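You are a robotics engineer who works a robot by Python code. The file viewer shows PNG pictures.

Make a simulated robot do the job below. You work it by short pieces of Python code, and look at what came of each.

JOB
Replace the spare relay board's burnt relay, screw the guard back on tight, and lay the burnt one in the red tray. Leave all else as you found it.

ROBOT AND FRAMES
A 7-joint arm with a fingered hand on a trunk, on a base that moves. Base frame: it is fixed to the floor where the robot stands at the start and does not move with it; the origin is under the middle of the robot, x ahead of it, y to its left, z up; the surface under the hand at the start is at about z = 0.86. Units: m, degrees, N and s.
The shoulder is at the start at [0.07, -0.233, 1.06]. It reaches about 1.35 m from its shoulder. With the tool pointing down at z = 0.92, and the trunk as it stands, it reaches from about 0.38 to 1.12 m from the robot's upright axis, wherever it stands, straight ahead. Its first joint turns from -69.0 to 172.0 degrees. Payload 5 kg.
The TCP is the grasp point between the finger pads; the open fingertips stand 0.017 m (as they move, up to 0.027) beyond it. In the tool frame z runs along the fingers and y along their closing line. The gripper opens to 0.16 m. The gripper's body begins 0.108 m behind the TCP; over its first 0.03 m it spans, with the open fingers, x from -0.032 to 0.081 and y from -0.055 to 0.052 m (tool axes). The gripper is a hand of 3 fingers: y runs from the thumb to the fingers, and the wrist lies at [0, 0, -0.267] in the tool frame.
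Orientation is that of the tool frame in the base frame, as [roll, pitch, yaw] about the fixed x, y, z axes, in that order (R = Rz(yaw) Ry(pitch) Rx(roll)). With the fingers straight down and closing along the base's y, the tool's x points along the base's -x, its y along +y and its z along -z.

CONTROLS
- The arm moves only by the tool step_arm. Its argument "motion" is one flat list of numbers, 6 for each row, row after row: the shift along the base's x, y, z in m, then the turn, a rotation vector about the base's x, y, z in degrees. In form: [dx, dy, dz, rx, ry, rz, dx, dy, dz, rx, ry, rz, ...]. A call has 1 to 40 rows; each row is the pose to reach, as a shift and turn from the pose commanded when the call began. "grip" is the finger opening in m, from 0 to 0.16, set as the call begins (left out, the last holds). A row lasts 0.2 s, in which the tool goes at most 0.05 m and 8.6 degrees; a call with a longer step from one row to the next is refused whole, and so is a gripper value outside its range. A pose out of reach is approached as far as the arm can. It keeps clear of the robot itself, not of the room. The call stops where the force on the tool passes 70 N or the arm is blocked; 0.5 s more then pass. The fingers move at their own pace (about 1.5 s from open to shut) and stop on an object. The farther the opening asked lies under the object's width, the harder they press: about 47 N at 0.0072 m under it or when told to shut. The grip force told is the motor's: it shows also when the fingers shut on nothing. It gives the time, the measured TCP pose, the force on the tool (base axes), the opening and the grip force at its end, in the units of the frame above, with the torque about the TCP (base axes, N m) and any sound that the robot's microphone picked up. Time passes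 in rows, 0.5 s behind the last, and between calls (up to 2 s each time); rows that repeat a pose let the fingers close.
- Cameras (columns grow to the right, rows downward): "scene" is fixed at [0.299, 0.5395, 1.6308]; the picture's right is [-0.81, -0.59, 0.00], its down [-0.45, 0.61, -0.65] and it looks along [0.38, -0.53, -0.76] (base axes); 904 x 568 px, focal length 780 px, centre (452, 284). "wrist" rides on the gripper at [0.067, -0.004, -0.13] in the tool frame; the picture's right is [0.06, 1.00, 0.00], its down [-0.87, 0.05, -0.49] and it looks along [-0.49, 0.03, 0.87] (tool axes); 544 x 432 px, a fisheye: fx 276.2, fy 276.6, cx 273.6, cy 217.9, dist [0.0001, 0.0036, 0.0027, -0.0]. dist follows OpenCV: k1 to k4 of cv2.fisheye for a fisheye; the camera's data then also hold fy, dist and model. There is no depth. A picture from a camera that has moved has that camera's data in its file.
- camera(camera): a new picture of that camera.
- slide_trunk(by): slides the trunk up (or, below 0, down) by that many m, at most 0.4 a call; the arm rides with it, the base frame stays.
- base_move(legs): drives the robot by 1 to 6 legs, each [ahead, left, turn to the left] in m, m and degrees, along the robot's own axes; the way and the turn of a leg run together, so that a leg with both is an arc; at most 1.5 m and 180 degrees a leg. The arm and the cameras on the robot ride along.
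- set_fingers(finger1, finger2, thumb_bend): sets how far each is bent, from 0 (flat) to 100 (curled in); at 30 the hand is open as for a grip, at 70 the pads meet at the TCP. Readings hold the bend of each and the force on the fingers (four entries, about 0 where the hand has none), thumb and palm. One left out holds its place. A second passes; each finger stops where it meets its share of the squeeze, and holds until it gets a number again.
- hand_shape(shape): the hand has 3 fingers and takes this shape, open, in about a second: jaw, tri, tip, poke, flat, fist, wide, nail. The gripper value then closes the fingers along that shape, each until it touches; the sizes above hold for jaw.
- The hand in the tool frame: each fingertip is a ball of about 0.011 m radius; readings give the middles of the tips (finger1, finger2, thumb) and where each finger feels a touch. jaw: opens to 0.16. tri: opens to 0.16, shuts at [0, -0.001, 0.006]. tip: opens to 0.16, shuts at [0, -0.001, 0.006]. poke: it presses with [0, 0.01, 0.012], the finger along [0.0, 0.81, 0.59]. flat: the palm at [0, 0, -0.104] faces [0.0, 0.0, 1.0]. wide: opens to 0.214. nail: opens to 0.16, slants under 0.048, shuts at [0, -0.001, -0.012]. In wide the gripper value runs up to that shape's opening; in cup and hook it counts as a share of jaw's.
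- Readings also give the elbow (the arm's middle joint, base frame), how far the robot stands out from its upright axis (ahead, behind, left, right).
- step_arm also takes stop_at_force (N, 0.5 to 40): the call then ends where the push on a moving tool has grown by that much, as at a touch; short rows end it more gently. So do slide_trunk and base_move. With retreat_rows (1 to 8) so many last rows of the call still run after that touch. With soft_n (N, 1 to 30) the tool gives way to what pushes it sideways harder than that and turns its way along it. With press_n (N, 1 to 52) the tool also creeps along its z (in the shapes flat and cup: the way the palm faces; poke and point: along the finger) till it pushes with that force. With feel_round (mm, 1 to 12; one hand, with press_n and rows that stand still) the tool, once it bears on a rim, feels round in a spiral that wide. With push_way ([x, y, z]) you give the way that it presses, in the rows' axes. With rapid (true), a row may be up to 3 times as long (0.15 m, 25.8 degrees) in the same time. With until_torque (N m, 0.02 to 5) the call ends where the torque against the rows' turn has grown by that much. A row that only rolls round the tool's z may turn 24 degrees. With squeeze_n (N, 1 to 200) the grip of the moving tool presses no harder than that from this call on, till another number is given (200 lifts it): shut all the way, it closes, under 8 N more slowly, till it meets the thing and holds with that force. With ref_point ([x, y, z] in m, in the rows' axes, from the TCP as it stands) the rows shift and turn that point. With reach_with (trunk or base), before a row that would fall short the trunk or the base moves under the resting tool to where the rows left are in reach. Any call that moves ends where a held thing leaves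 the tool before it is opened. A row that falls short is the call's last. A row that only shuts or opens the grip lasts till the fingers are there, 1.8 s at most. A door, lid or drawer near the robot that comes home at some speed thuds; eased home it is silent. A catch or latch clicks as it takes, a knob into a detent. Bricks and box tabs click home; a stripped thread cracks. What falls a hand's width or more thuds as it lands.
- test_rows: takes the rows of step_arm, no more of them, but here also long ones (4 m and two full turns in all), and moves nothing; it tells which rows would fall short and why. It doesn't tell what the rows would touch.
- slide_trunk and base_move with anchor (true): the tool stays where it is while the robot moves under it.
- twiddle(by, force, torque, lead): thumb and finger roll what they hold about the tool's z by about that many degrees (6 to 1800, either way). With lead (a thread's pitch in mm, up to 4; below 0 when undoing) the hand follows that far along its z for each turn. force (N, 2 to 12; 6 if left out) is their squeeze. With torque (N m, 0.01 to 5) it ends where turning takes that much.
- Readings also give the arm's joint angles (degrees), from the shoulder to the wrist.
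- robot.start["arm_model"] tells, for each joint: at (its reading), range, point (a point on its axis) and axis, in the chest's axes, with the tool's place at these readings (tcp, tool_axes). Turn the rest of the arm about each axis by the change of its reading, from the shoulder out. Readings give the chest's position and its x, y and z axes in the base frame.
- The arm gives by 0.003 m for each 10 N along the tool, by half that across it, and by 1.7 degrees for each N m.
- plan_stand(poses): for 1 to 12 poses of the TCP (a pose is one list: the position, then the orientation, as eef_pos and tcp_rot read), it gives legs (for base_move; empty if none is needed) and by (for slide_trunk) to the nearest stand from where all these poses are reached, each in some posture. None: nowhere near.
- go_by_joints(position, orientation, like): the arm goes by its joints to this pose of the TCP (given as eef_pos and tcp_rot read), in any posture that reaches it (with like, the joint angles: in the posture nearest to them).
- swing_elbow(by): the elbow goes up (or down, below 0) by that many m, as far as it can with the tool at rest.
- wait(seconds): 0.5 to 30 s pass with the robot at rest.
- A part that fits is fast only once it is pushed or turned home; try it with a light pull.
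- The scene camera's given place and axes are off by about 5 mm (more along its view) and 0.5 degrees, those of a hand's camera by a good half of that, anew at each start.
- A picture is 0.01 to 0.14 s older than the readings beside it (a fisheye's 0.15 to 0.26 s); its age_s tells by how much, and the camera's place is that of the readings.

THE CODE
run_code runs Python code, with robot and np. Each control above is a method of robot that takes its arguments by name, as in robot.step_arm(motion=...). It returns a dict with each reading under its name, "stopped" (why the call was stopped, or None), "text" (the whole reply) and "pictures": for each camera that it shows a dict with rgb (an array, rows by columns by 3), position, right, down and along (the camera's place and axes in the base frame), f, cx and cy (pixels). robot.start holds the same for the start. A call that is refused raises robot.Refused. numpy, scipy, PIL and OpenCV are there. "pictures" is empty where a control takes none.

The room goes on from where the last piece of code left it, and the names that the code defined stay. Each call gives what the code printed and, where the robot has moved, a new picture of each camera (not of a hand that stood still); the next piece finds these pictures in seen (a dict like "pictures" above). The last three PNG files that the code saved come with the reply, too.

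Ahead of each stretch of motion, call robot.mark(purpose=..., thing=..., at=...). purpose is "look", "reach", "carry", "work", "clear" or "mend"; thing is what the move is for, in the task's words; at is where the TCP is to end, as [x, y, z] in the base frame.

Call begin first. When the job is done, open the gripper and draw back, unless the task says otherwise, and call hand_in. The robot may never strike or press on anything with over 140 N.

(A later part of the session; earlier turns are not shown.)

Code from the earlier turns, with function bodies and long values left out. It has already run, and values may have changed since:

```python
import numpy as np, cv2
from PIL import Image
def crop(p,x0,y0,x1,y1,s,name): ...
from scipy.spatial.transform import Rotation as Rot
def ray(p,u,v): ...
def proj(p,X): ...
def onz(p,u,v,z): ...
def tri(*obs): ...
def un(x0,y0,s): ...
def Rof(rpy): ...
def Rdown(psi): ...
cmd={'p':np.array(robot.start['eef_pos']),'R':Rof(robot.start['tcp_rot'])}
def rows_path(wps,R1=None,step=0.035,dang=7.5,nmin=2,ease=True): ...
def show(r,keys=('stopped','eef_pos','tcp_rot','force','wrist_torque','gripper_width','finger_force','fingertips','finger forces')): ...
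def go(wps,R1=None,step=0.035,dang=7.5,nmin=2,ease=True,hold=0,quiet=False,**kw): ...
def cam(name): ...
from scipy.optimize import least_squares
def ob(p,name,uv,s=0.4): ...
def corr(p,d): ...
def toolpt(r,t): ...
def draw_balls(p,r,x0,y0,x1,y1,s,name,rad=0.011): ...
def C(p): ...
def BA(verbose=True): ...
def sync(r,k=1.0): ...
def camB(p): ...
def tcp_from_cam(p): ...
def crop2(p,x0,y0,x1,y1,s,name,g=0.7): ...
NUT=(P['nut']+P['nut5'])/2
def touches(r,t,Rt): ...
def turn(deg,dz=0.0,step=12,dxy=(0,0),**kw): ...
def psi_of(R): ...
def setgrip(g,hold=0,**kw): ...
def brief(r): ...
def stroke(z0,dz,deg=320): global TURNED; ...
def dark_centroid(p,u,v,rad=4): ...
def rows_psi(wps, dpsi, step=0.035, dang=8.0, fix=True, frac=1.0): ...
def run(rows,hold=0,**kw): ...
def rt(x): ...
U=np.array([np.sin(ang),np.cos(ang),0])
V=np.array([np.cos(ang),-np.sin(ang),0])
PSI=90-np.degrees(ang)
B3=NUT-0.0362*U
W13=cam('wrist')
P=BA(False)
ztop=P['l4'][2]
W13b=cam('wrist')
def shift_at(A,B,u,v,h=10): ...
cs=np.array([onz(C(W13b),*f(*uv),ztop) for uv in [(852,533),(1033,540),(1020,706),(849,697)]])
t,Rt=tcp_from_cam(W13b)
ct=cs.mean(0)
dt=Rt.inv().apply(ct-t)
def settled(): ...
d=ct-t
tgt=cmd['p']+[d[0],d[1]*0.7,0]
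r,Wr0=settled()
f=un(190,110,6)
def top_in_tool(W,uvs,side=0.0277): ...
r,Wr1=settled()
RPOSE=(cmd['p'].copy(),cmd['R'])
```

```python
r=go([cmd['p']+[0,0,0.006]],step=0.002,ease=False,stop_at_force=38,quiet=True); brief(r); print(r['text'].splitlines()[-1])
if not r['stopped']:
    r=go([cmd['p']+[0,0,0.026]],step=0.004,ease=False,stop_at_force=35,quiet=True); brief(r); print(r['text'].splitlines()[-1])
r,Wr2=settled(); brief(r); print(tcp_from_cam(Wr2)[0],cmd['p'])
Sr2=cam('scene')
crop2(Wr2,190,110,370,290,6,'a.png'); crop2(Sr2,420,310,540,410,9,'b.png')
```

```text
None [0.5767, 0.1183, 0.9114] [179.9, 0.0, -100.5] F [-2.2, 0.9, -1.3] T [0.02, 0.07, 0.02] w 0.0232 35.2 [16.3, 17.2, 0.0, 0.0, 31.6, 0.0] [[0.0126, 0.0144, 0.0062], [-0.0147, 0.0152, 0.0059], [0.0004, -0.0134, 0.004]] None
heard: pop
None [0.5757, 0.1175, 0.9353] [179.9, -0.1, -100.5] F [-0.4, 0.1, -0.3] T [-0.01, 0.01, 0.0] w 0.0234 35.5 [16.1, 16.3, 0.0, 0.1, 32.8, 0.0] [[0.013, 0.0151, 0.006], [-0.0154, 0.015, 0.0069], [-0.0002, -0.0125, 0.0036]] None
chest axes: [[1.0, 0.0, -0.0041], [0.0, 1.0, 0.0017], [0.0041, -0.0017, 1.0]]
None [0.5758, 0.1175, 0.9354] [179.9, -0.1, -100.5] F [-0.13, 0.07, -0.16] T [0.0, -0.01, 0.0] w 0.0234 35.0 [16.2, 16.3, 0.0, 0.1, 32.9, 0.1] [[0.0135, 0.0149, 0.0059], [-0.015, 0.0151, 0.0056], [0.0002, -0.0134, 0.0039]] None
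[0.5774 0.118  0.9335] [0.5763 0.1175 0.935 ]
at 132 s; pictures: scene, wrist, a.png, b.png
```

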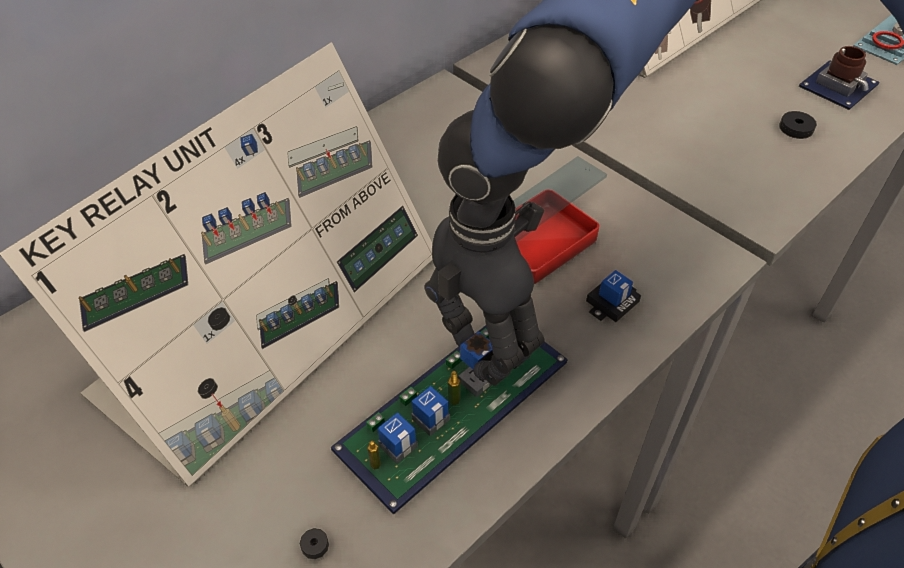

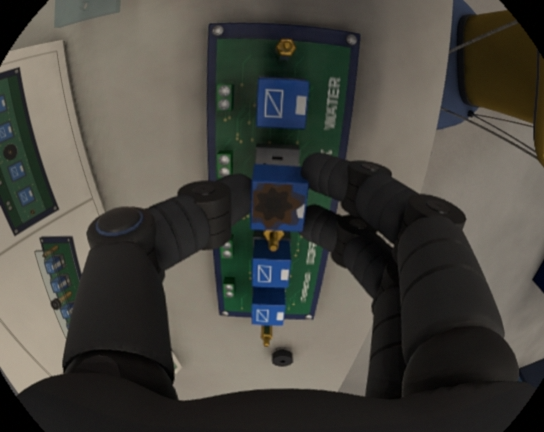

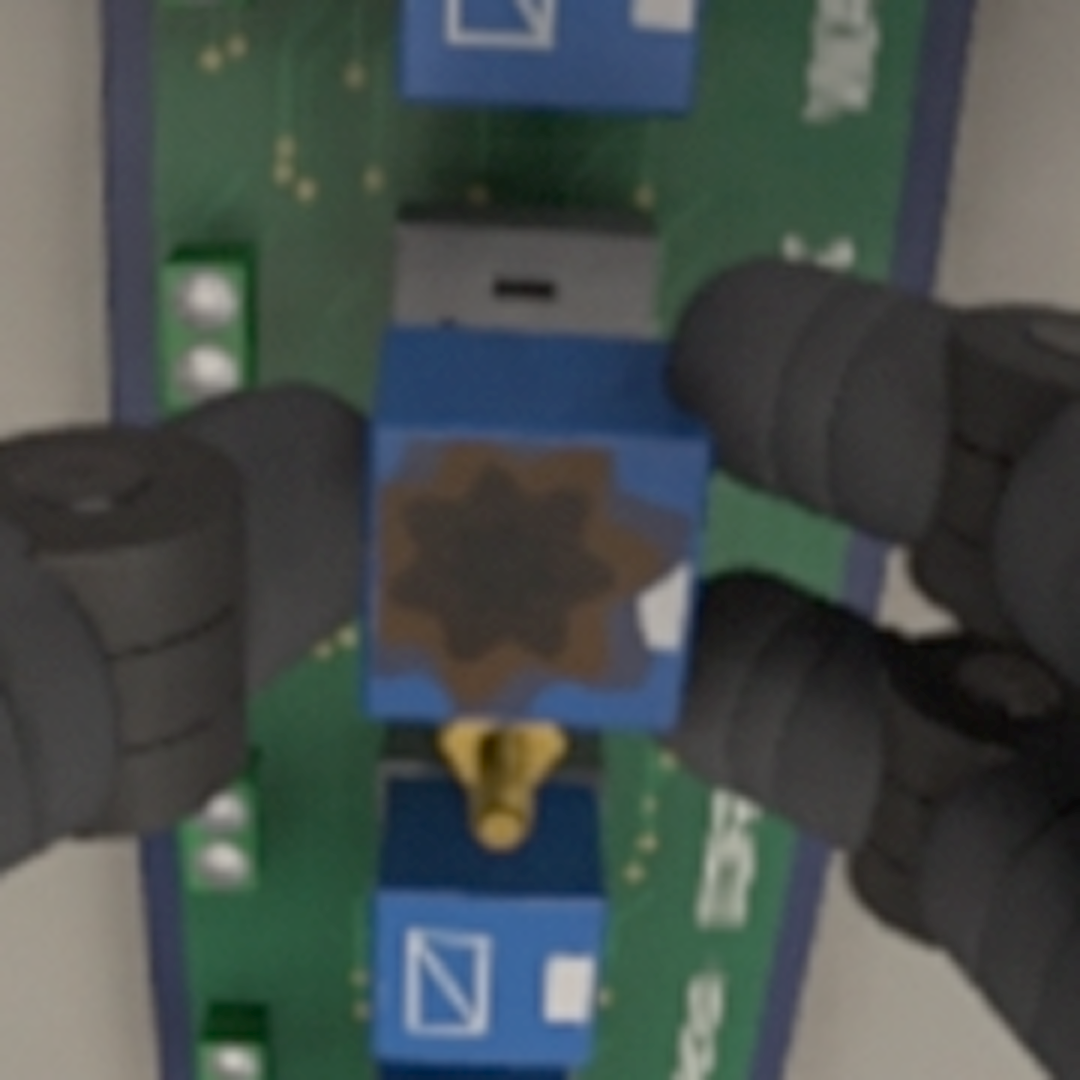

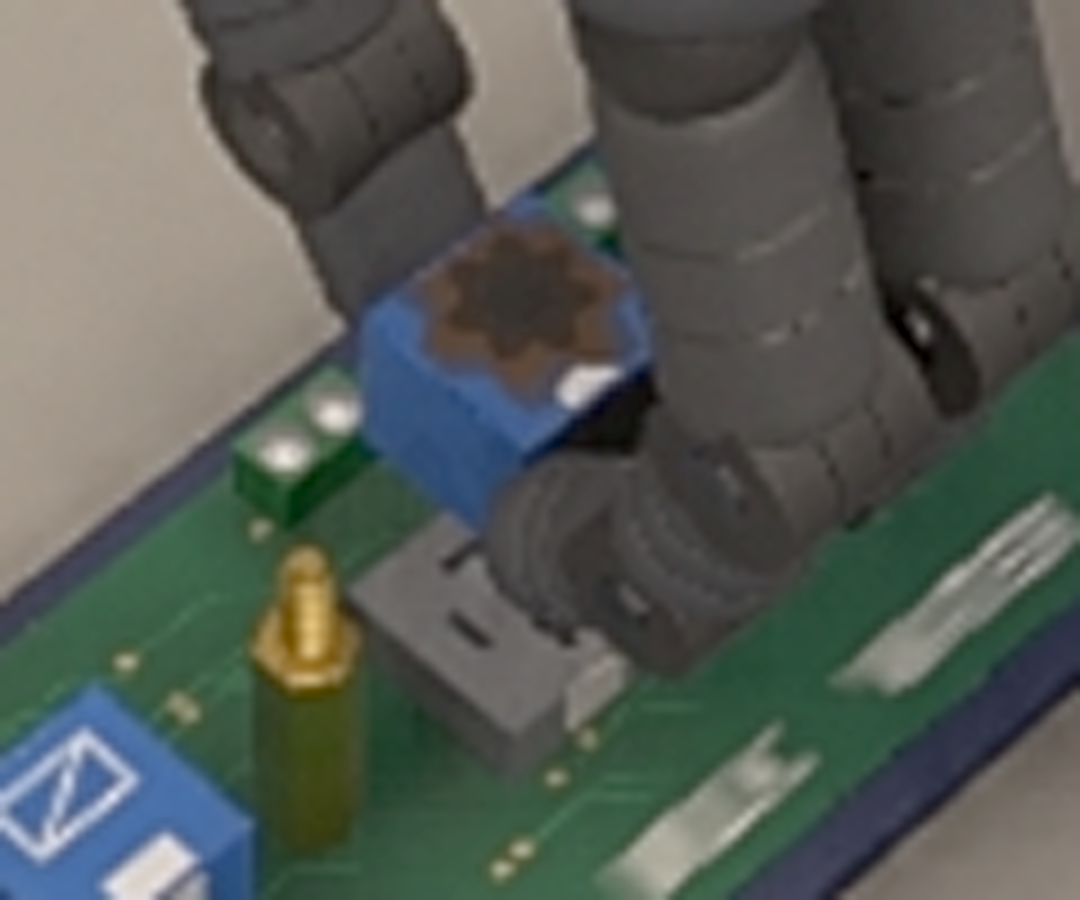

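```python
BPARK=np.array([0.492,-0.175,0.89])
robot.mark(purpose='carry',thing='burnt relay',at=[float(x) for x in BPARK])
rows=rows_path([[0.574,0.11,0.98],[BPARK[0],BPARK[1],0.98],[BPARK[0],BPARK[1],0.905]],None,step=0.035)
tt=robot.test_rows(motion=[float(x) for x in rows.ravel()])['text']; print(tt)
if tt.startswith('every'):
    r=run(rows); brief(r)
    r=go([[BPARK[0],BPARK[1],0.879]],step=0.002,ease=False,stop_at_force=2.5,quiet=True); brief(r)
    r,Wb1=settled(); brief(r); print(tcp_from_cam(Wb1)[0]); Sb1=cam('scene')
    crop2(Sb1,580,200,720,330,8,'b.png'); crop2(Sb1,420,325,540,415,9,'a.png')
```

```text
every row is in reach
fingertips at the last pose, as now bent (base frame): [[0.467, -0.185, 0.9], [0.473, -0.156, 0.9], [0.512, -0.178, 0.902]]
None [0.4909, -0.1747, 0.9065] [179.9, -0.1, -100.5] F [0.0, 0.5, -0.3] T [0.01, -0.02, -0.01] w 0.0234 35.7 [16.5, 16.5, 0.0, 0.0, 33.4, 0.1] [[0.0133, 0.0147, 0.0057], [-0.015, 0.0157, 0.0064], [0.0002, -0.0129, 0.0032]] None
stopped in row 10: the force on the tool changed by as much as was asked; the commanded pose now lies on the row's line, as far along as the tool got [0.4922, -0.1741, 0.8913] [179.9, -0.1, -100.5] F [1.0, -0.5, 0.4] T [-0.03, -0.03, 0.01] w 0.0234 35.3 [17.1, 16.6, 0.0, 0.0, 34.7, 0.0] [[0.0126, 0.0148, 0.0062], [-0.0153, 0.0145, 0.0058], [0.0004, -0.0134, 0.0045]] None
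None [0.4906, -0.1742, 0.8919] [179.9, -0.1, -100.5] F [0.5, -0.37, 1.29] T [-0.03, 0.02, 0.05] w 0.0234 34.7 [17.1, 16.6, 0.1, 0.0, 34.5, 0.0] [[0.0132, 0.0155, 0.0065], [-0.0145, 0.014, 0.0058], [0.0, -0.0135, 0.0044]] None
[ 0.4913 -0.1736  0.8914]
at 138 s; pictures: scene, wrist, b.png, a.png
```

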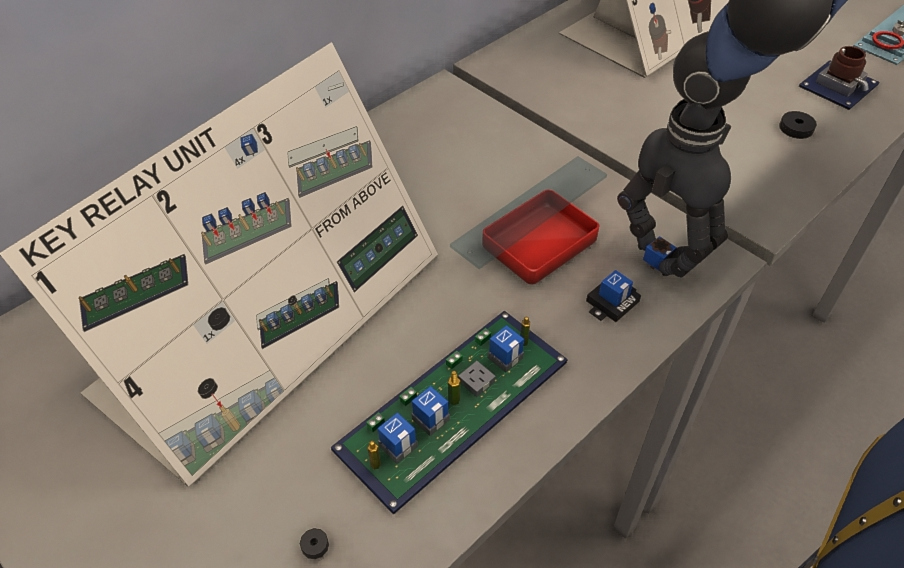

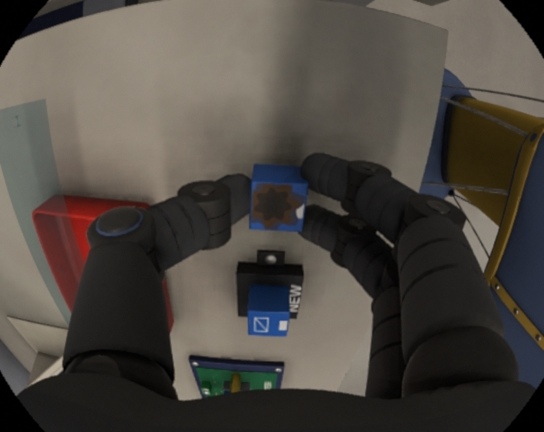

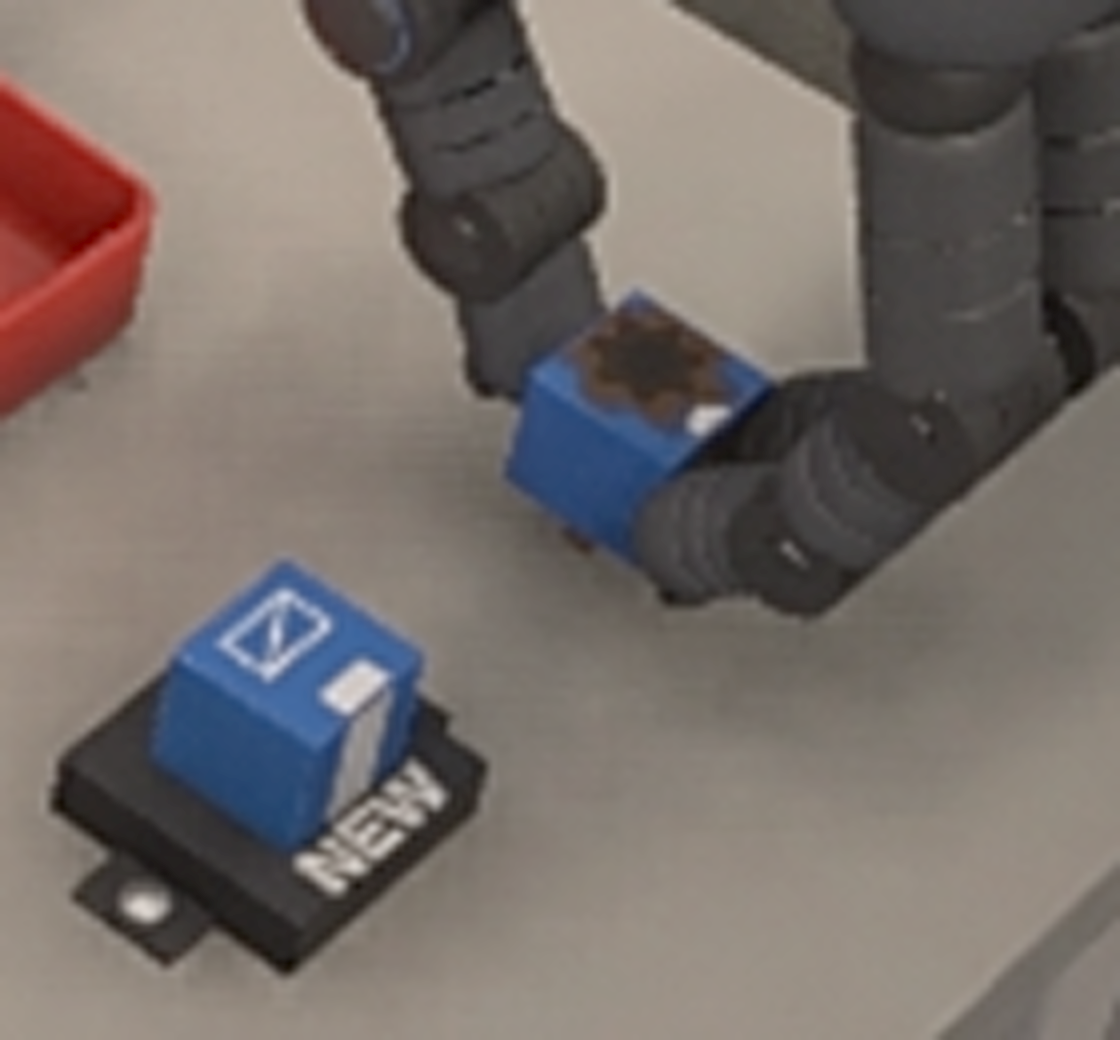

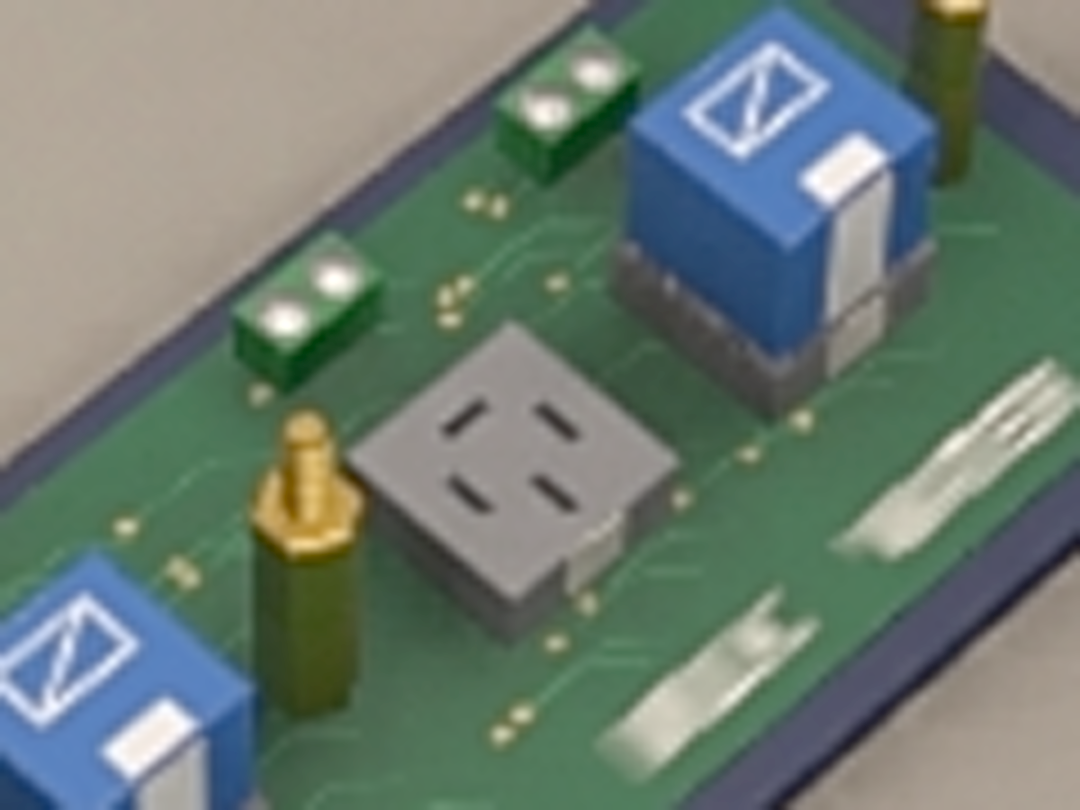

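```python
f=un(580,200,8); zN=P['lN'][2]
csS=np.array([onz(C(Sb1),*f(*uv),zN) for uv in [(286,558),(426,657),(317,752),(175,656)]]); print(csS,csS.mean(0))
print([round(np.degrees(np.arctan2(*(csS[a_]-csS[b_])[:2])),2) for a_,b_ in ((3,0),(2,1))],[round(np.degrees(np.arctan2(*(csS[a_]-csS[b_])[:2]))-90,2) for a_,b_ in ((0,1),(3,2))])
f4=un(420,325,9); cs4=np.array([onz(C(Sb1),*f4(*uv),ztop) for uv in [(781,6),(938,127),(790,251),(631,126)]]); print(cs4.mean(0),NUT-0.0845*U)
print([round(np.degrees(np.arctan2(*(cs4[a_]-cs4[b_])[:2])),2) for a_,b_ in ((3,0),(2,1))],[round(np.degrees(np.arctan2(*(cs4[a_]-cs4[b_])[:2]))-90,2) for a_,b_ in ((0,1),(3,2))])
cmd['p']=np.array([BPARK[0],BPARK[1],0.8913]); cmd['R']=Rdown(PSI)
robot.mark(purpose='clear',thing='burnt relay',at=[float(BPARK[0]),float(BPARK[1]),0.93])
r=setgrip(0.044,hold=2); brief(r)
r,Wb2=settled(); BPARKPOSE=cmd['p'].copy()
wb=crop2(Wb2,200,140,360,350,5,'a.png')
```

```text
[[ 0.518  -0.1021  0.8978]
 [ 0.4907 -0.0963  0.8978]
 [ 0.4954 -0.0695  0.8978]
 [ 0.5224 -0.0742  0.8978]] [ 0.5066 -0.0855  0.8978]
[np.float64(8.86), np.float64(9.93)] [np.float64(12.0), np.float64(9.75)]
[0.5664 0.0726 0.9065] [0.5668 0.0725 0.9278]
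[np.float64(10.45), np.float64(9.96)] [np.float64(9.98), np.float64(9.74)]
None [0.4906, -0.1742, 0.8917] [179.9, -0.1, -100.5] F [0.15, 0.03, 0.55] T [0.06, -0.02, 0.01] w 0.0436 0.0 [0.0, 0.1, 0.1, 0.0, 0.0, 0.0] None None
at 140 s; pictures: scene, wrist, a.png
```

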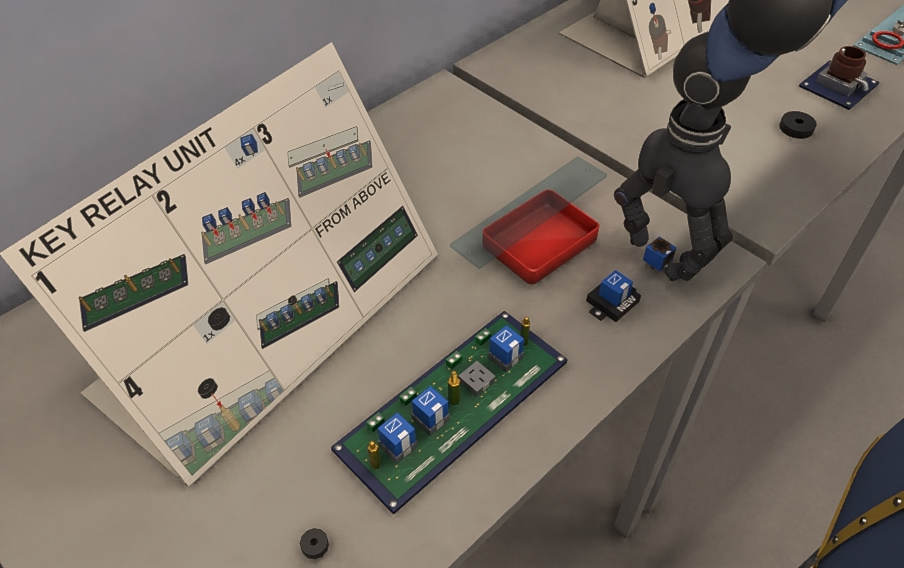

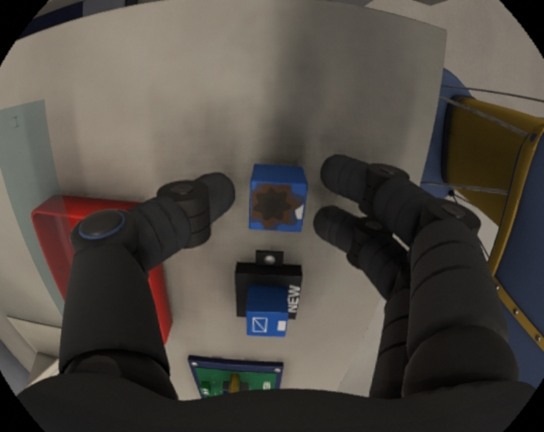

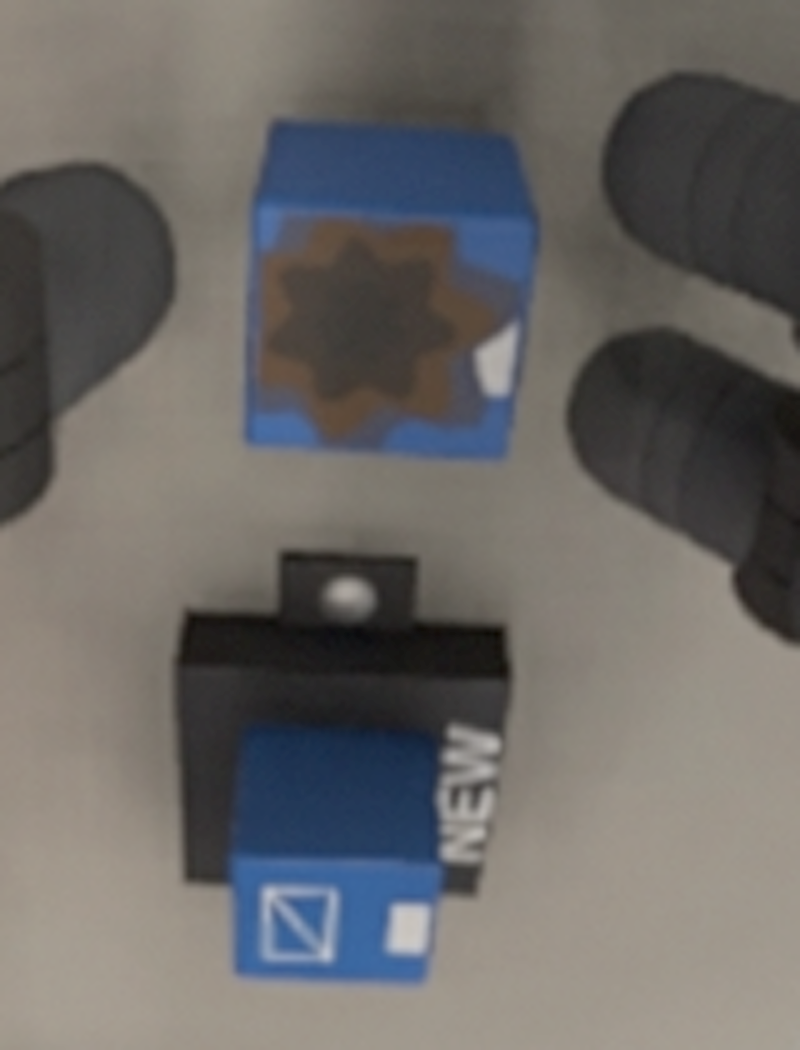

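```python
t,Rt=tcp_from_cam(Wb2)
cs=np.array([onz(C(Wb2),*wb(*uv),zN) for uv in [(231,855),(441,862),(429,985),(235,976)]]); print(cs.mean(0),t,cmd['p'],[round(np.linalg.norm(cs[i]-cs[(i+1)%4]),4) for i in range(4)])
NEWP=np.array([0.5072,-0.0874,0.8945])
robot.mark(purpose='reach',thing='new relay',at=[float(x) for x in NEWP])
r=go([[BPARK[0],BPARK[1],0.945],[NEWP[0],NEWP[1],0.945],[NEWP[0],NEWP[1],0.903]],step=0.022,quiet=True); brief(r)
r=go([NEWP],step=0.004,stop_at_force=4,quiet=True); brief(r)
r,Wn2=settled(); print(tcp_from_cam(Wn2)[0],cmd['p'])
crop2(Wn2,190,110,370,290,6,'a.png')
```

```text
[ 0.5089 -0.0838  0.8978] [ 0.4913 -0.1736  0.8912] [ 0.492  -0.175   0.8913] [np.float64(0.0278), np.float64(0.0282), np.float64(0.0284), np.float64(0.0275)]
None [0.5064, -0.0883, 0.9043] [179.9, -0.1, -100.5] F [0.5, 0.8, -0.4] T [-0.01, -0.04, 0.01] w 0.0436 0.1 [0.1, 0.0, 0.0, 0.1, 0.1, 0.0] None None
None [0.5058, -0.0867, 0.8937] [179.9, -0.1, -100.5] F [-0.2, 0.8, -0.4] T [-0.02, -0.01, -0.04] w 0.0436 0.0 [0.0, 0.1, 0.0, 0.0, 0.1, 0.1] None None
[ 0.505  -0.0872  0.8942] [ 0.5072 -0.0874  0.8945]
at 144 s; pictures: scene, wrist, a.png
```

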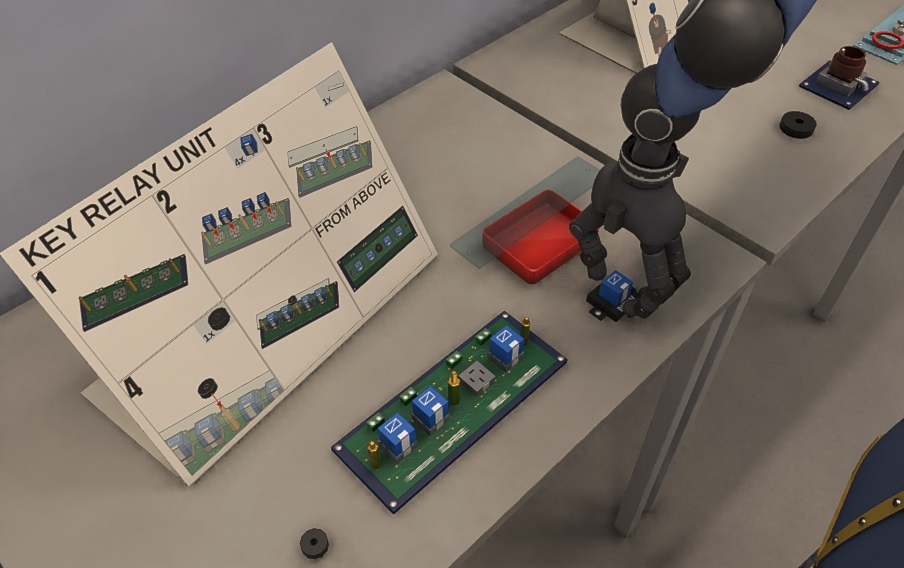

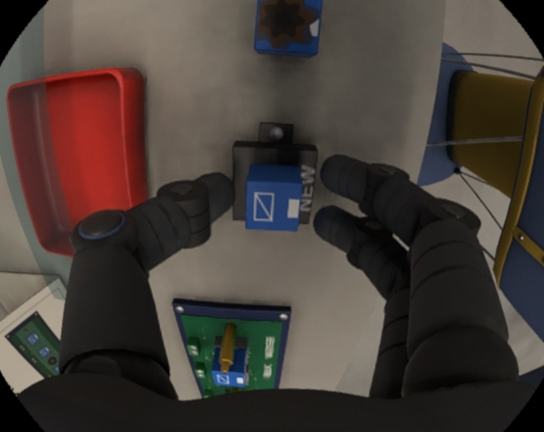

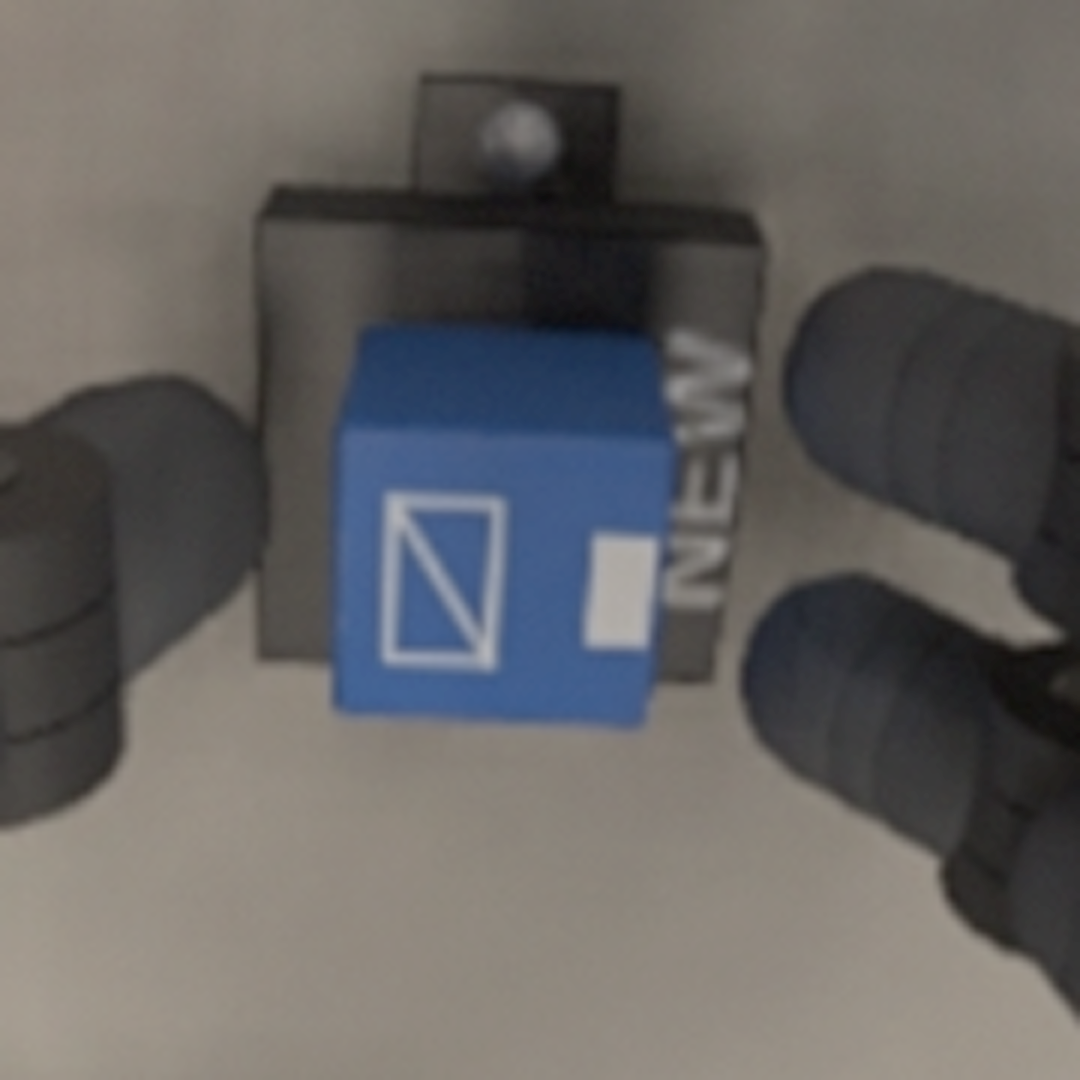

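```python
f=un(190,110,6)
ref=top_in_tool(Wr1,[f(*uv) for uv in [(370,421),(710,433),(679,730),(366,716)]]); now=top_in_tool(Wn2,[f(*uv) for uv in [(335,425),(673,437),(646,727),(333,714)]]); print(ref,now)
robot.mark(purpose='work',thing='new relay',at=[float(NEWP[0]),float(NEWP[1]),0.925])
r=go([cmd['p']+0.0026*V+0.0003*U],nmin=1,hold=7,grip=0.0,squeeze_n=35,quiet=True); brief(r)
r,Wn3=settled(); brief(r); print(r['fingertips'],tcp_from_cam(Wn3)[0],cmd['p'])
crop2(np.hstack([Wr1['rgb'][145:245,225:335],Wn3['rgb'][145:245,225:335]]),0,0,220,100,7,'a.png')
```

```text
(array([-0.0004,  0.001 , -0.0056]), np.float64(-1.06), np.float64(-0.86)) (array([-0.0014, -0.0019, -0.004 ]), np.float64(-1.13), np.float64(-0.76))
None [0.509, -0.0864, 0.8947] [179.9, -0.1, -100.5] F [0.03, 0.09, 0.17] T [0.0, 0.01, 0.02] w 0.0239 24.3 [10.4, 11.4, 0.0, 0.0, 22.2, 0.0] [[0.0126, 0.0144, 0.0064], [-0.0147, 0.0129, 0.0064], [0.0002, -0.0138, 0.0039]] None
None [0.5091, -0.0864, 0.8947] [179.9, -0.1, -100.5] F [0.12, 0.03, -0.03] T [0.02, -0.02, 0.0] w 0.0235 23.9 [10.4, 11.3, 0.0, 0.1, 22.1, 0.0] [[0.0112, 0.0148, 0.0066], [-0.0157, 0.0124, 0.006], [-0.0005, -0.0137, 0.0035]] None
[[0.0151, 0.0222, 0.0056], [-0.0152, 0.0216, 0.0063], [-0.0004, -0.0229, 0.0035]] [ 0.5098 -0.0869  0.8941] [ 0.5098 -0.0876  0.8945]
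at 147 s; pictures: scene, wrist, a.png
```

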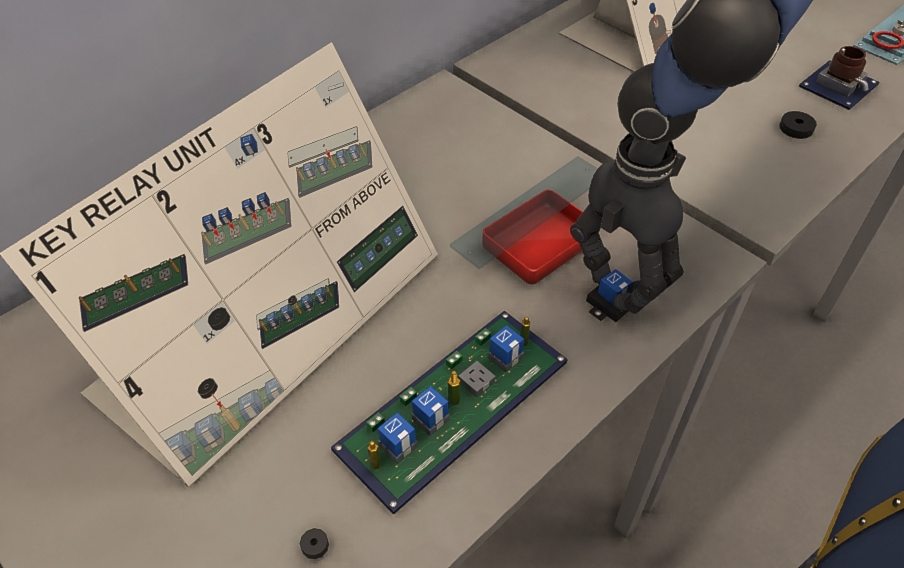

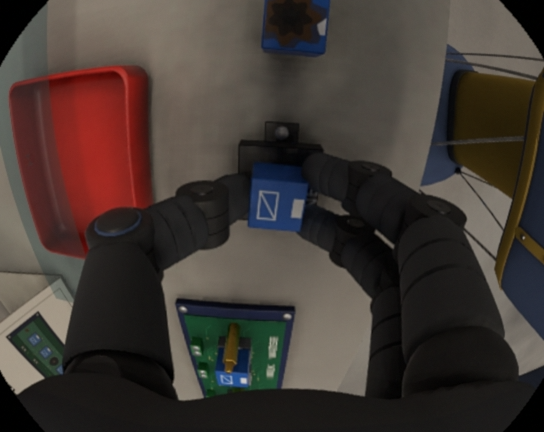

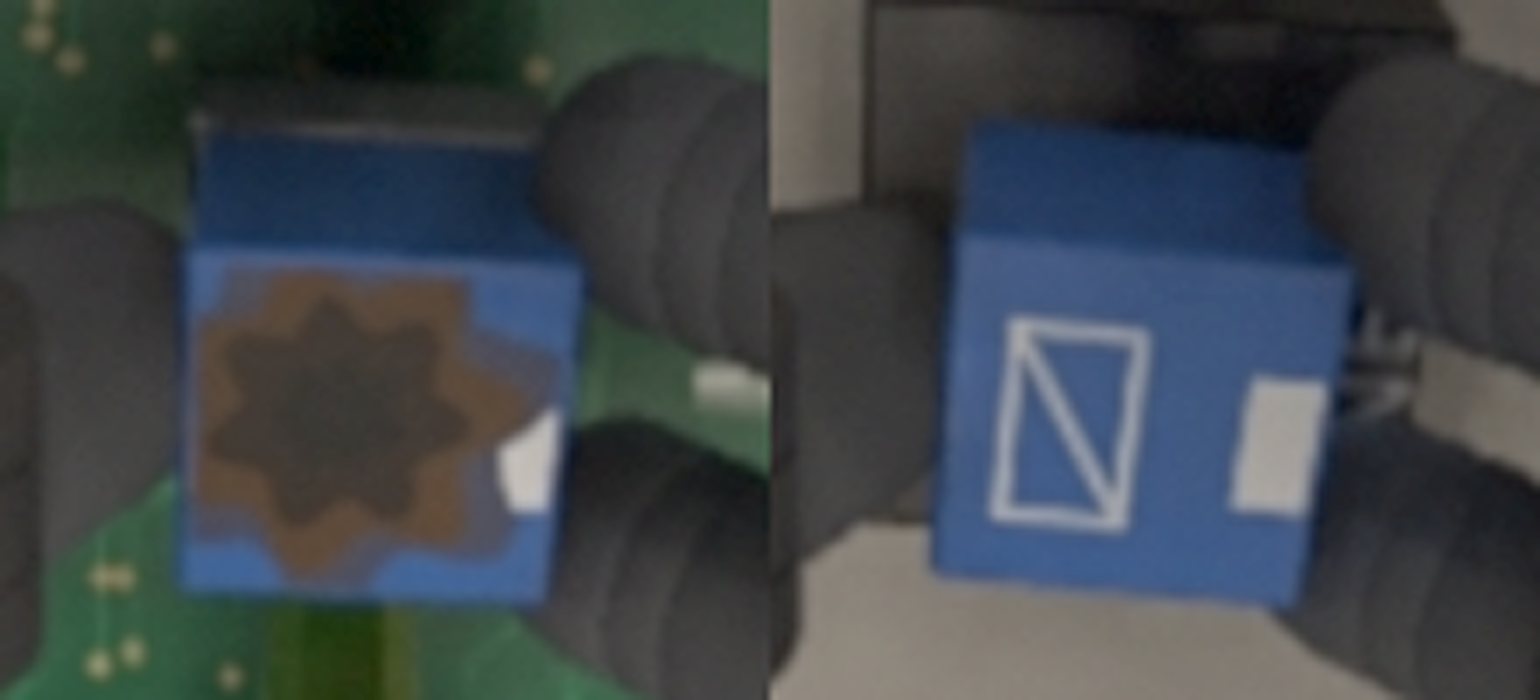

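```python
robot.mark(purpose='carry',thing='new relay',at=[float(x) for x in RPOSE[0]])
r=go([cmd['p']+[0,0,0.022]],step=0.004,stop_at_force=25,quiet=True); brief(r); print(r['text'].splitlines()[-1])
if not r['stopped']:
    tgt=RPOSE[0]+[0,0,0.030]
    rows=rows_path([[cmd['p'][0],cmd['p'][1]+0.005,0.975],[tgt[0],tgt[1],0.975],tgt],None,step=0.03)
    r=run(rows); brief(r)
    r,Wi0=settled(); brief(r); print(tcp_from_cam(Wi0)[0],cmd['p']); Si0=cam('scene')
    crop2(np.hstack([Wr2['rgb'][135:245,225:335],Wi0['rgb'][135:245,225:335]]),0,0,220,110,7,'a.png'); crop2(Si0,420,310,540,410,9,'b.png')
```

```text
None [0.5098, -0.087, 0.9159] [179.9, -0.1, -100.5] F [-0.2, -0.3, -1.0] T [0.01, 0.02, -0.02] w 0.0235 24.8 [10.6, 11.4, 0.1, 0.0, 22.2, 0.0] [[0.0121, 0.0151, 0.0052], [-0.0153, 0.0138, 0.005], [-0.0007, -0.0134, 0.0046]] None
chest axes: [[1.0, 0.0, -0.0035], [0.0, 1.0, 0.0033], [0.0035, -0.0033, 1.0]]
None [0.5741, 0.1175, 0.9323] [179.9, -0.1, -100.5] F [-0.4, 1.2, -0.3] T [0.0, 0.02, 0.03] w 0.0241 24.9 [11.3, 11.6, 0.1, 0.0, 22.9, 0.1] [[0.0122, 0.0157, 0.0056], [-0.015, 0.0135, 0.0059], [-0.0002, -0.0141, 0.0051]] None
None [0.5742, 0.1177, 0.9327] [179.9, -0.1, -100.5] F [0.11, -0.09, -0.3] T [0.0, -0.03, -0.02] w 0.0241 24.2 [11.1, 11.4, 0.0, 0.1, 22.9, 0.1] [[0.012, 0.0148, 0.006], [-0.015, 0.0137, 0.0059], [-0.0005, -0.0145, 0.0041]] None
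[0.5759 0.1191 0.9319] [0.5763 0.1175 0.933 ]
at 152 s; pictures: scene, wrist, a.png, b.png
```

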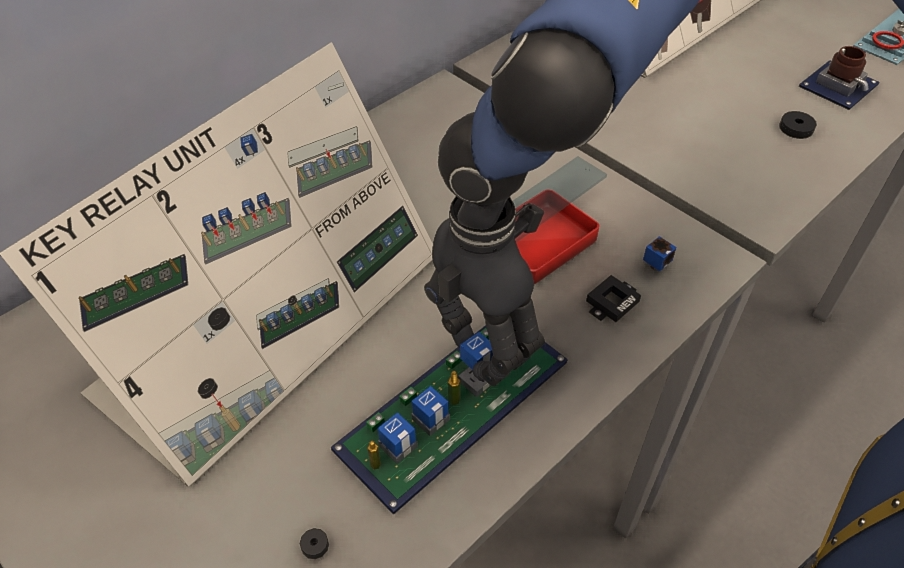

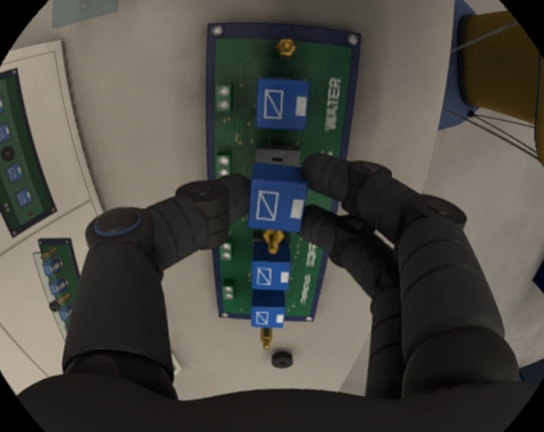

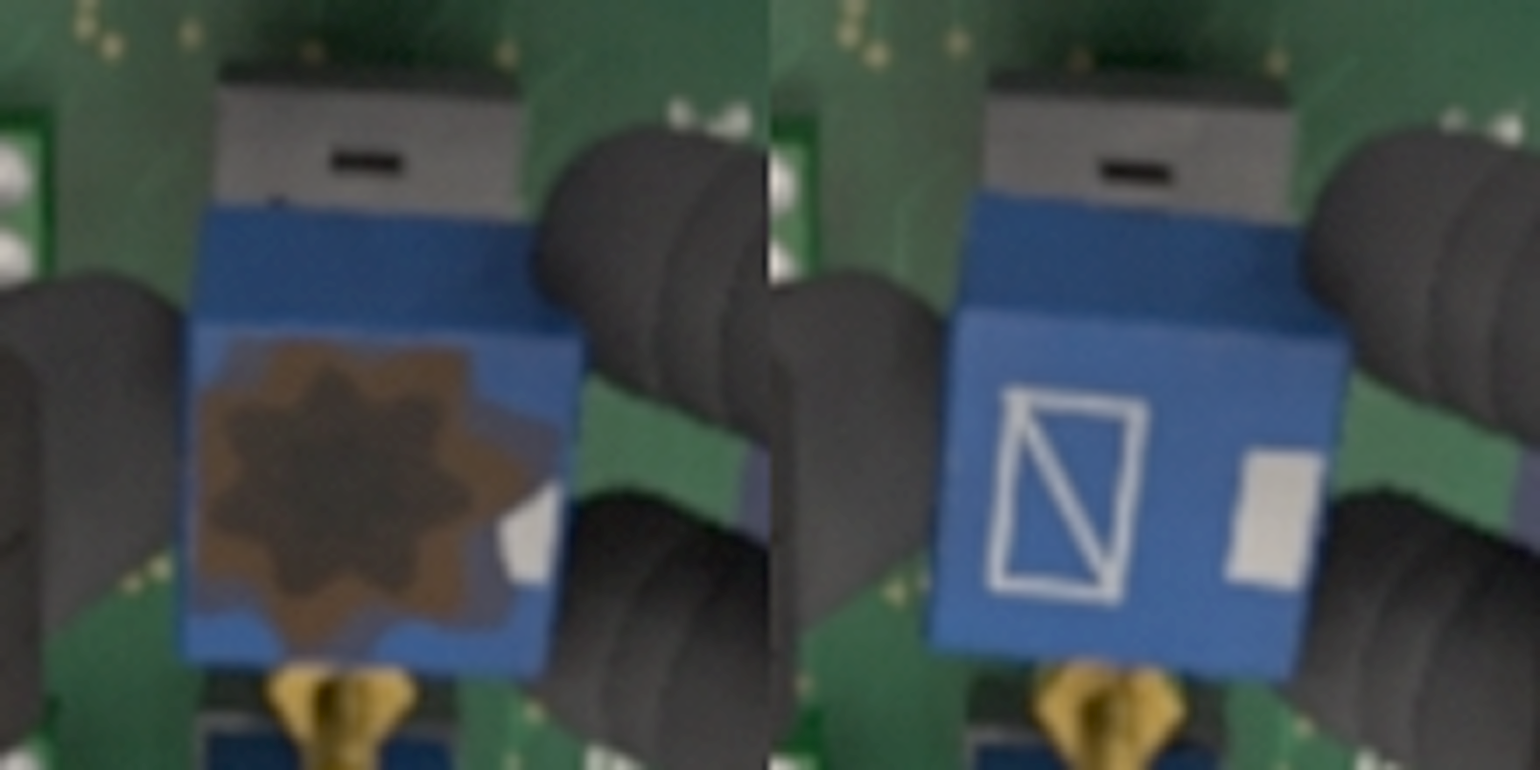

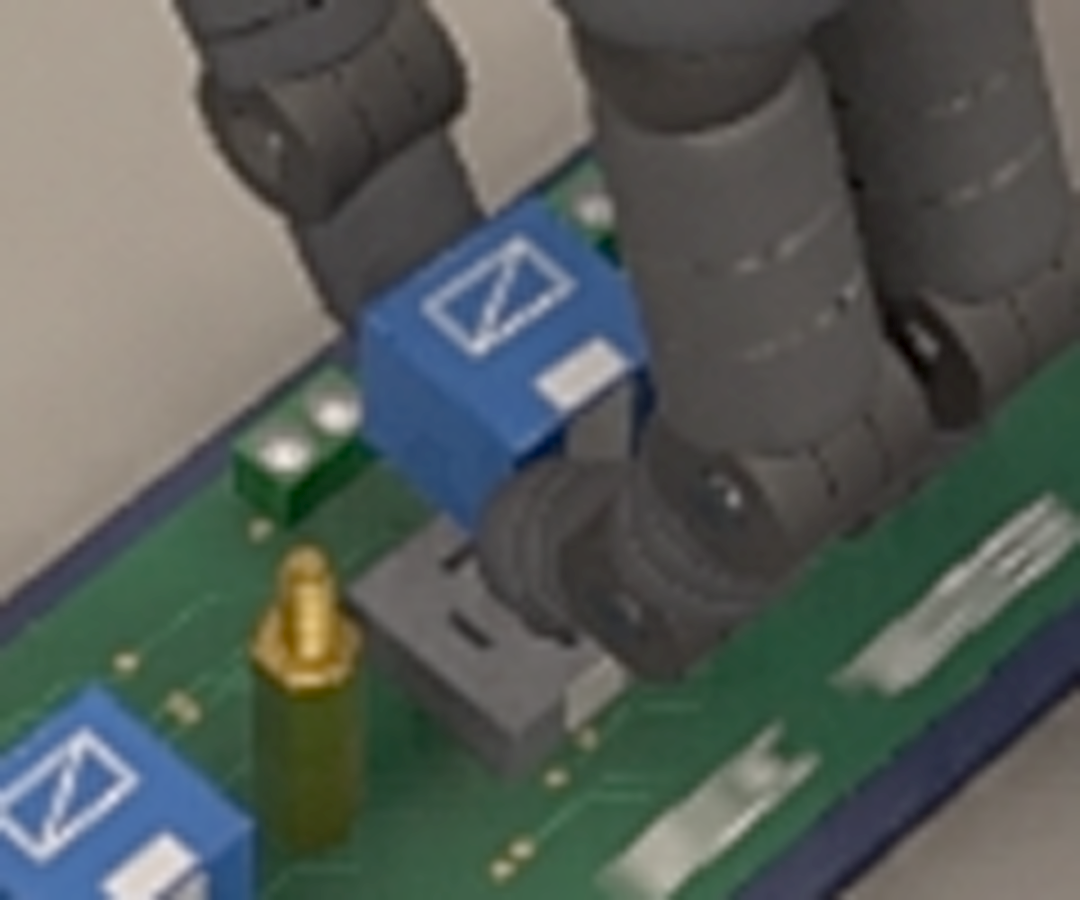

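```python
from scipy.ndimage import map_coordinates, gaussian_filter
def camframe(W):  # picture with identity pose
    q=dict(W); q.update(position=np.zeros(3),right=np.array([1.,0,0]),down=np.array([0,1.,0]),along=np.array([0,0,1.])); return q
def projN(W,X):
    X=np.atleast_2d(X); x,y,z=X.T; r_=np.hypot(x,y); t_=np.arctan2(r_,z); k=W['dist']; td=t_*(1+k[0]*t_**2+k[1]*t_**4+k[2]*t_**6)
    return np.c_[W['cx']+W['f']*td*x/r_,W['cy']+W['fy']*td*y/r_]
# camera in tool frame (calibrated)
q=C(Wr1); t,Rt=tcp_from_cam(Wr1); RTC=Rt.inv().as_matrix()@camB(q); PTC=Rt.inv().apply(q['position']-t)
def tool2cam(X): return (np.atleast_2d(X)-PTC)@RTC
def edge_fit(W,edges,x0,prior,it=4,rng=2.5,name=None,box=None):
    img=gaussian_filter(W['rgb'].astype(float),(0.6,0.6,0)); x=np.array(x0,float)
    pts=np.array([a_+(b_-a_)*s for a_,b_,s0,s1,n in edges for s in np.linspace(s0,s1,n)]); tans=np.array([(b_-a_)/np.linalg.norm(b_-a_) for a_,b_,s0,s1,n in edges for s in range(n)])
    T=lambda x,Q: Rot.from_rotvec(x[3:],degrees=True).apply(Q)+x[:3]/1000
    for k in range(it):
        uv=projN(W,tool2cam(T(x,pts))); tv=projN(W,tool2cam(T(x,pts+tans*1e-4)))-uv; tv/=np.linalg.norm(tv,axis=1)[:,None]; nv=np.c_[-tv[:,1],tv[:,0]]
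        ss=np.arange(-rng,rng+.01,.05); off=[]
        for p_,n_,t_ in zip(uv,nv,tv):
            g=0
            for c_ in range(3):
                pr=sum(map_coordinates(img[...,c_],[(p_[1]+j*t_[1]+ss*n_[1]),(p_[0]+j*t_[0]+ss*n_[0])],order=3,prefilter=False) for j in (-1,0,1))
                g=g+np.gradient(pr)**2
            off.append(ss[np.argmax(g)])
        tg=uv+nv*np.array(off)[:,None]
        res=lambda x: np.r_[np.sum((projN(W,tool2cam(T(x,pts)))-tg)*nv,1)/0.25,(x-np.array(x0))/prior]
        s_=least_squares(res,x,loss='cauchy'); x=s_.x; rng=max(1.5,rng*0.7)
    if name:
        x0_,y0_,x1_,y1_,s=box; im=cv2.resize(np.ascontiguousarray(W['rgb'][y0_:y1_,x0_:x1_]),None,fx=s,fy=s,interpolation=cv2.INTER_CUBIC); im=(255*(im/255.)**0.6).astype(np.uint8)
        for p_ in projN(W,tool2cam(T(x,pts))): cv2.circle(im,(int((p_[0]-x0_+.5)*s),int((p_[1]-y0_+.5)*s)),2,(0,255,0),-1)
        for p_ in tg: cv2.circle(im,(int((p_[0]-x0_+.5)*s),int((p_[1]-y0_+.5)*s)),1,(255,0,0),-1)
        Image.fromarray(im).save(name)
    return x,float(np.median(np.abs(s_.fun[:len(pts)]))*0.25)
h=0.0139; H=0.027; A=lambda *v: np.array(v,float)
CUBE=[(A(h,-h,0),A(h,h,0),.08,.92,16),(A(-h,-h,0),A(-h,h,0),.08,.92,16),(A(h,-h,0),A(-h,-h,0),.08,.92,14),(A(h,h,0),A(-h,h,0),.08,.92,14),(A(h,-h,H),A(h,h,H),.08,.8,14),(A(h,-h,0),A(h,-h,H),.15,.85,8)]
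pr=np.array([5,5,5,3,3,6.])
xo,e=edge_fit(Wr2,CUBE,[-0.4,1,-5,0,0,-1],pr,name='a.png',box=(235,150,325,240,10)); print('old free',xo,e)
xs,e=edge_fit(Wr1,CUBE,[-0.4,1,-5,0,0,-1],pr); print('old seated',xs,e)
xb,e=edge_fit(Wb1,CUBE,[-0.4,1,-5,0,0,-1],pr); print('old at park',xb,e)
xn,e=edge_fit(Wi0,CUBE,[-0.4,0,-5,0,0,2],pr,name='b.png',box=(235,150,325,240,10)); print('new',xn,e)
```

```text
old free [-1.7984  1.0372 -3.3508  2.2574 -0.9239  0.0696] 0.14927545103259482
old seated [-1.5833  0.9531 -3.2217  2.6103 -1.7002  0.3257] 0.13932496974106384
old at park [-2.4461  0.589  -2.6005  1.9772  0.1224  0.5845] 0.15228289686639
new [-1.4712  0.0859 -3.2671  2.2005 -1.0591  2.5807] 0.17838383104282923
at 152 s; pictures: a.png, b.png
```

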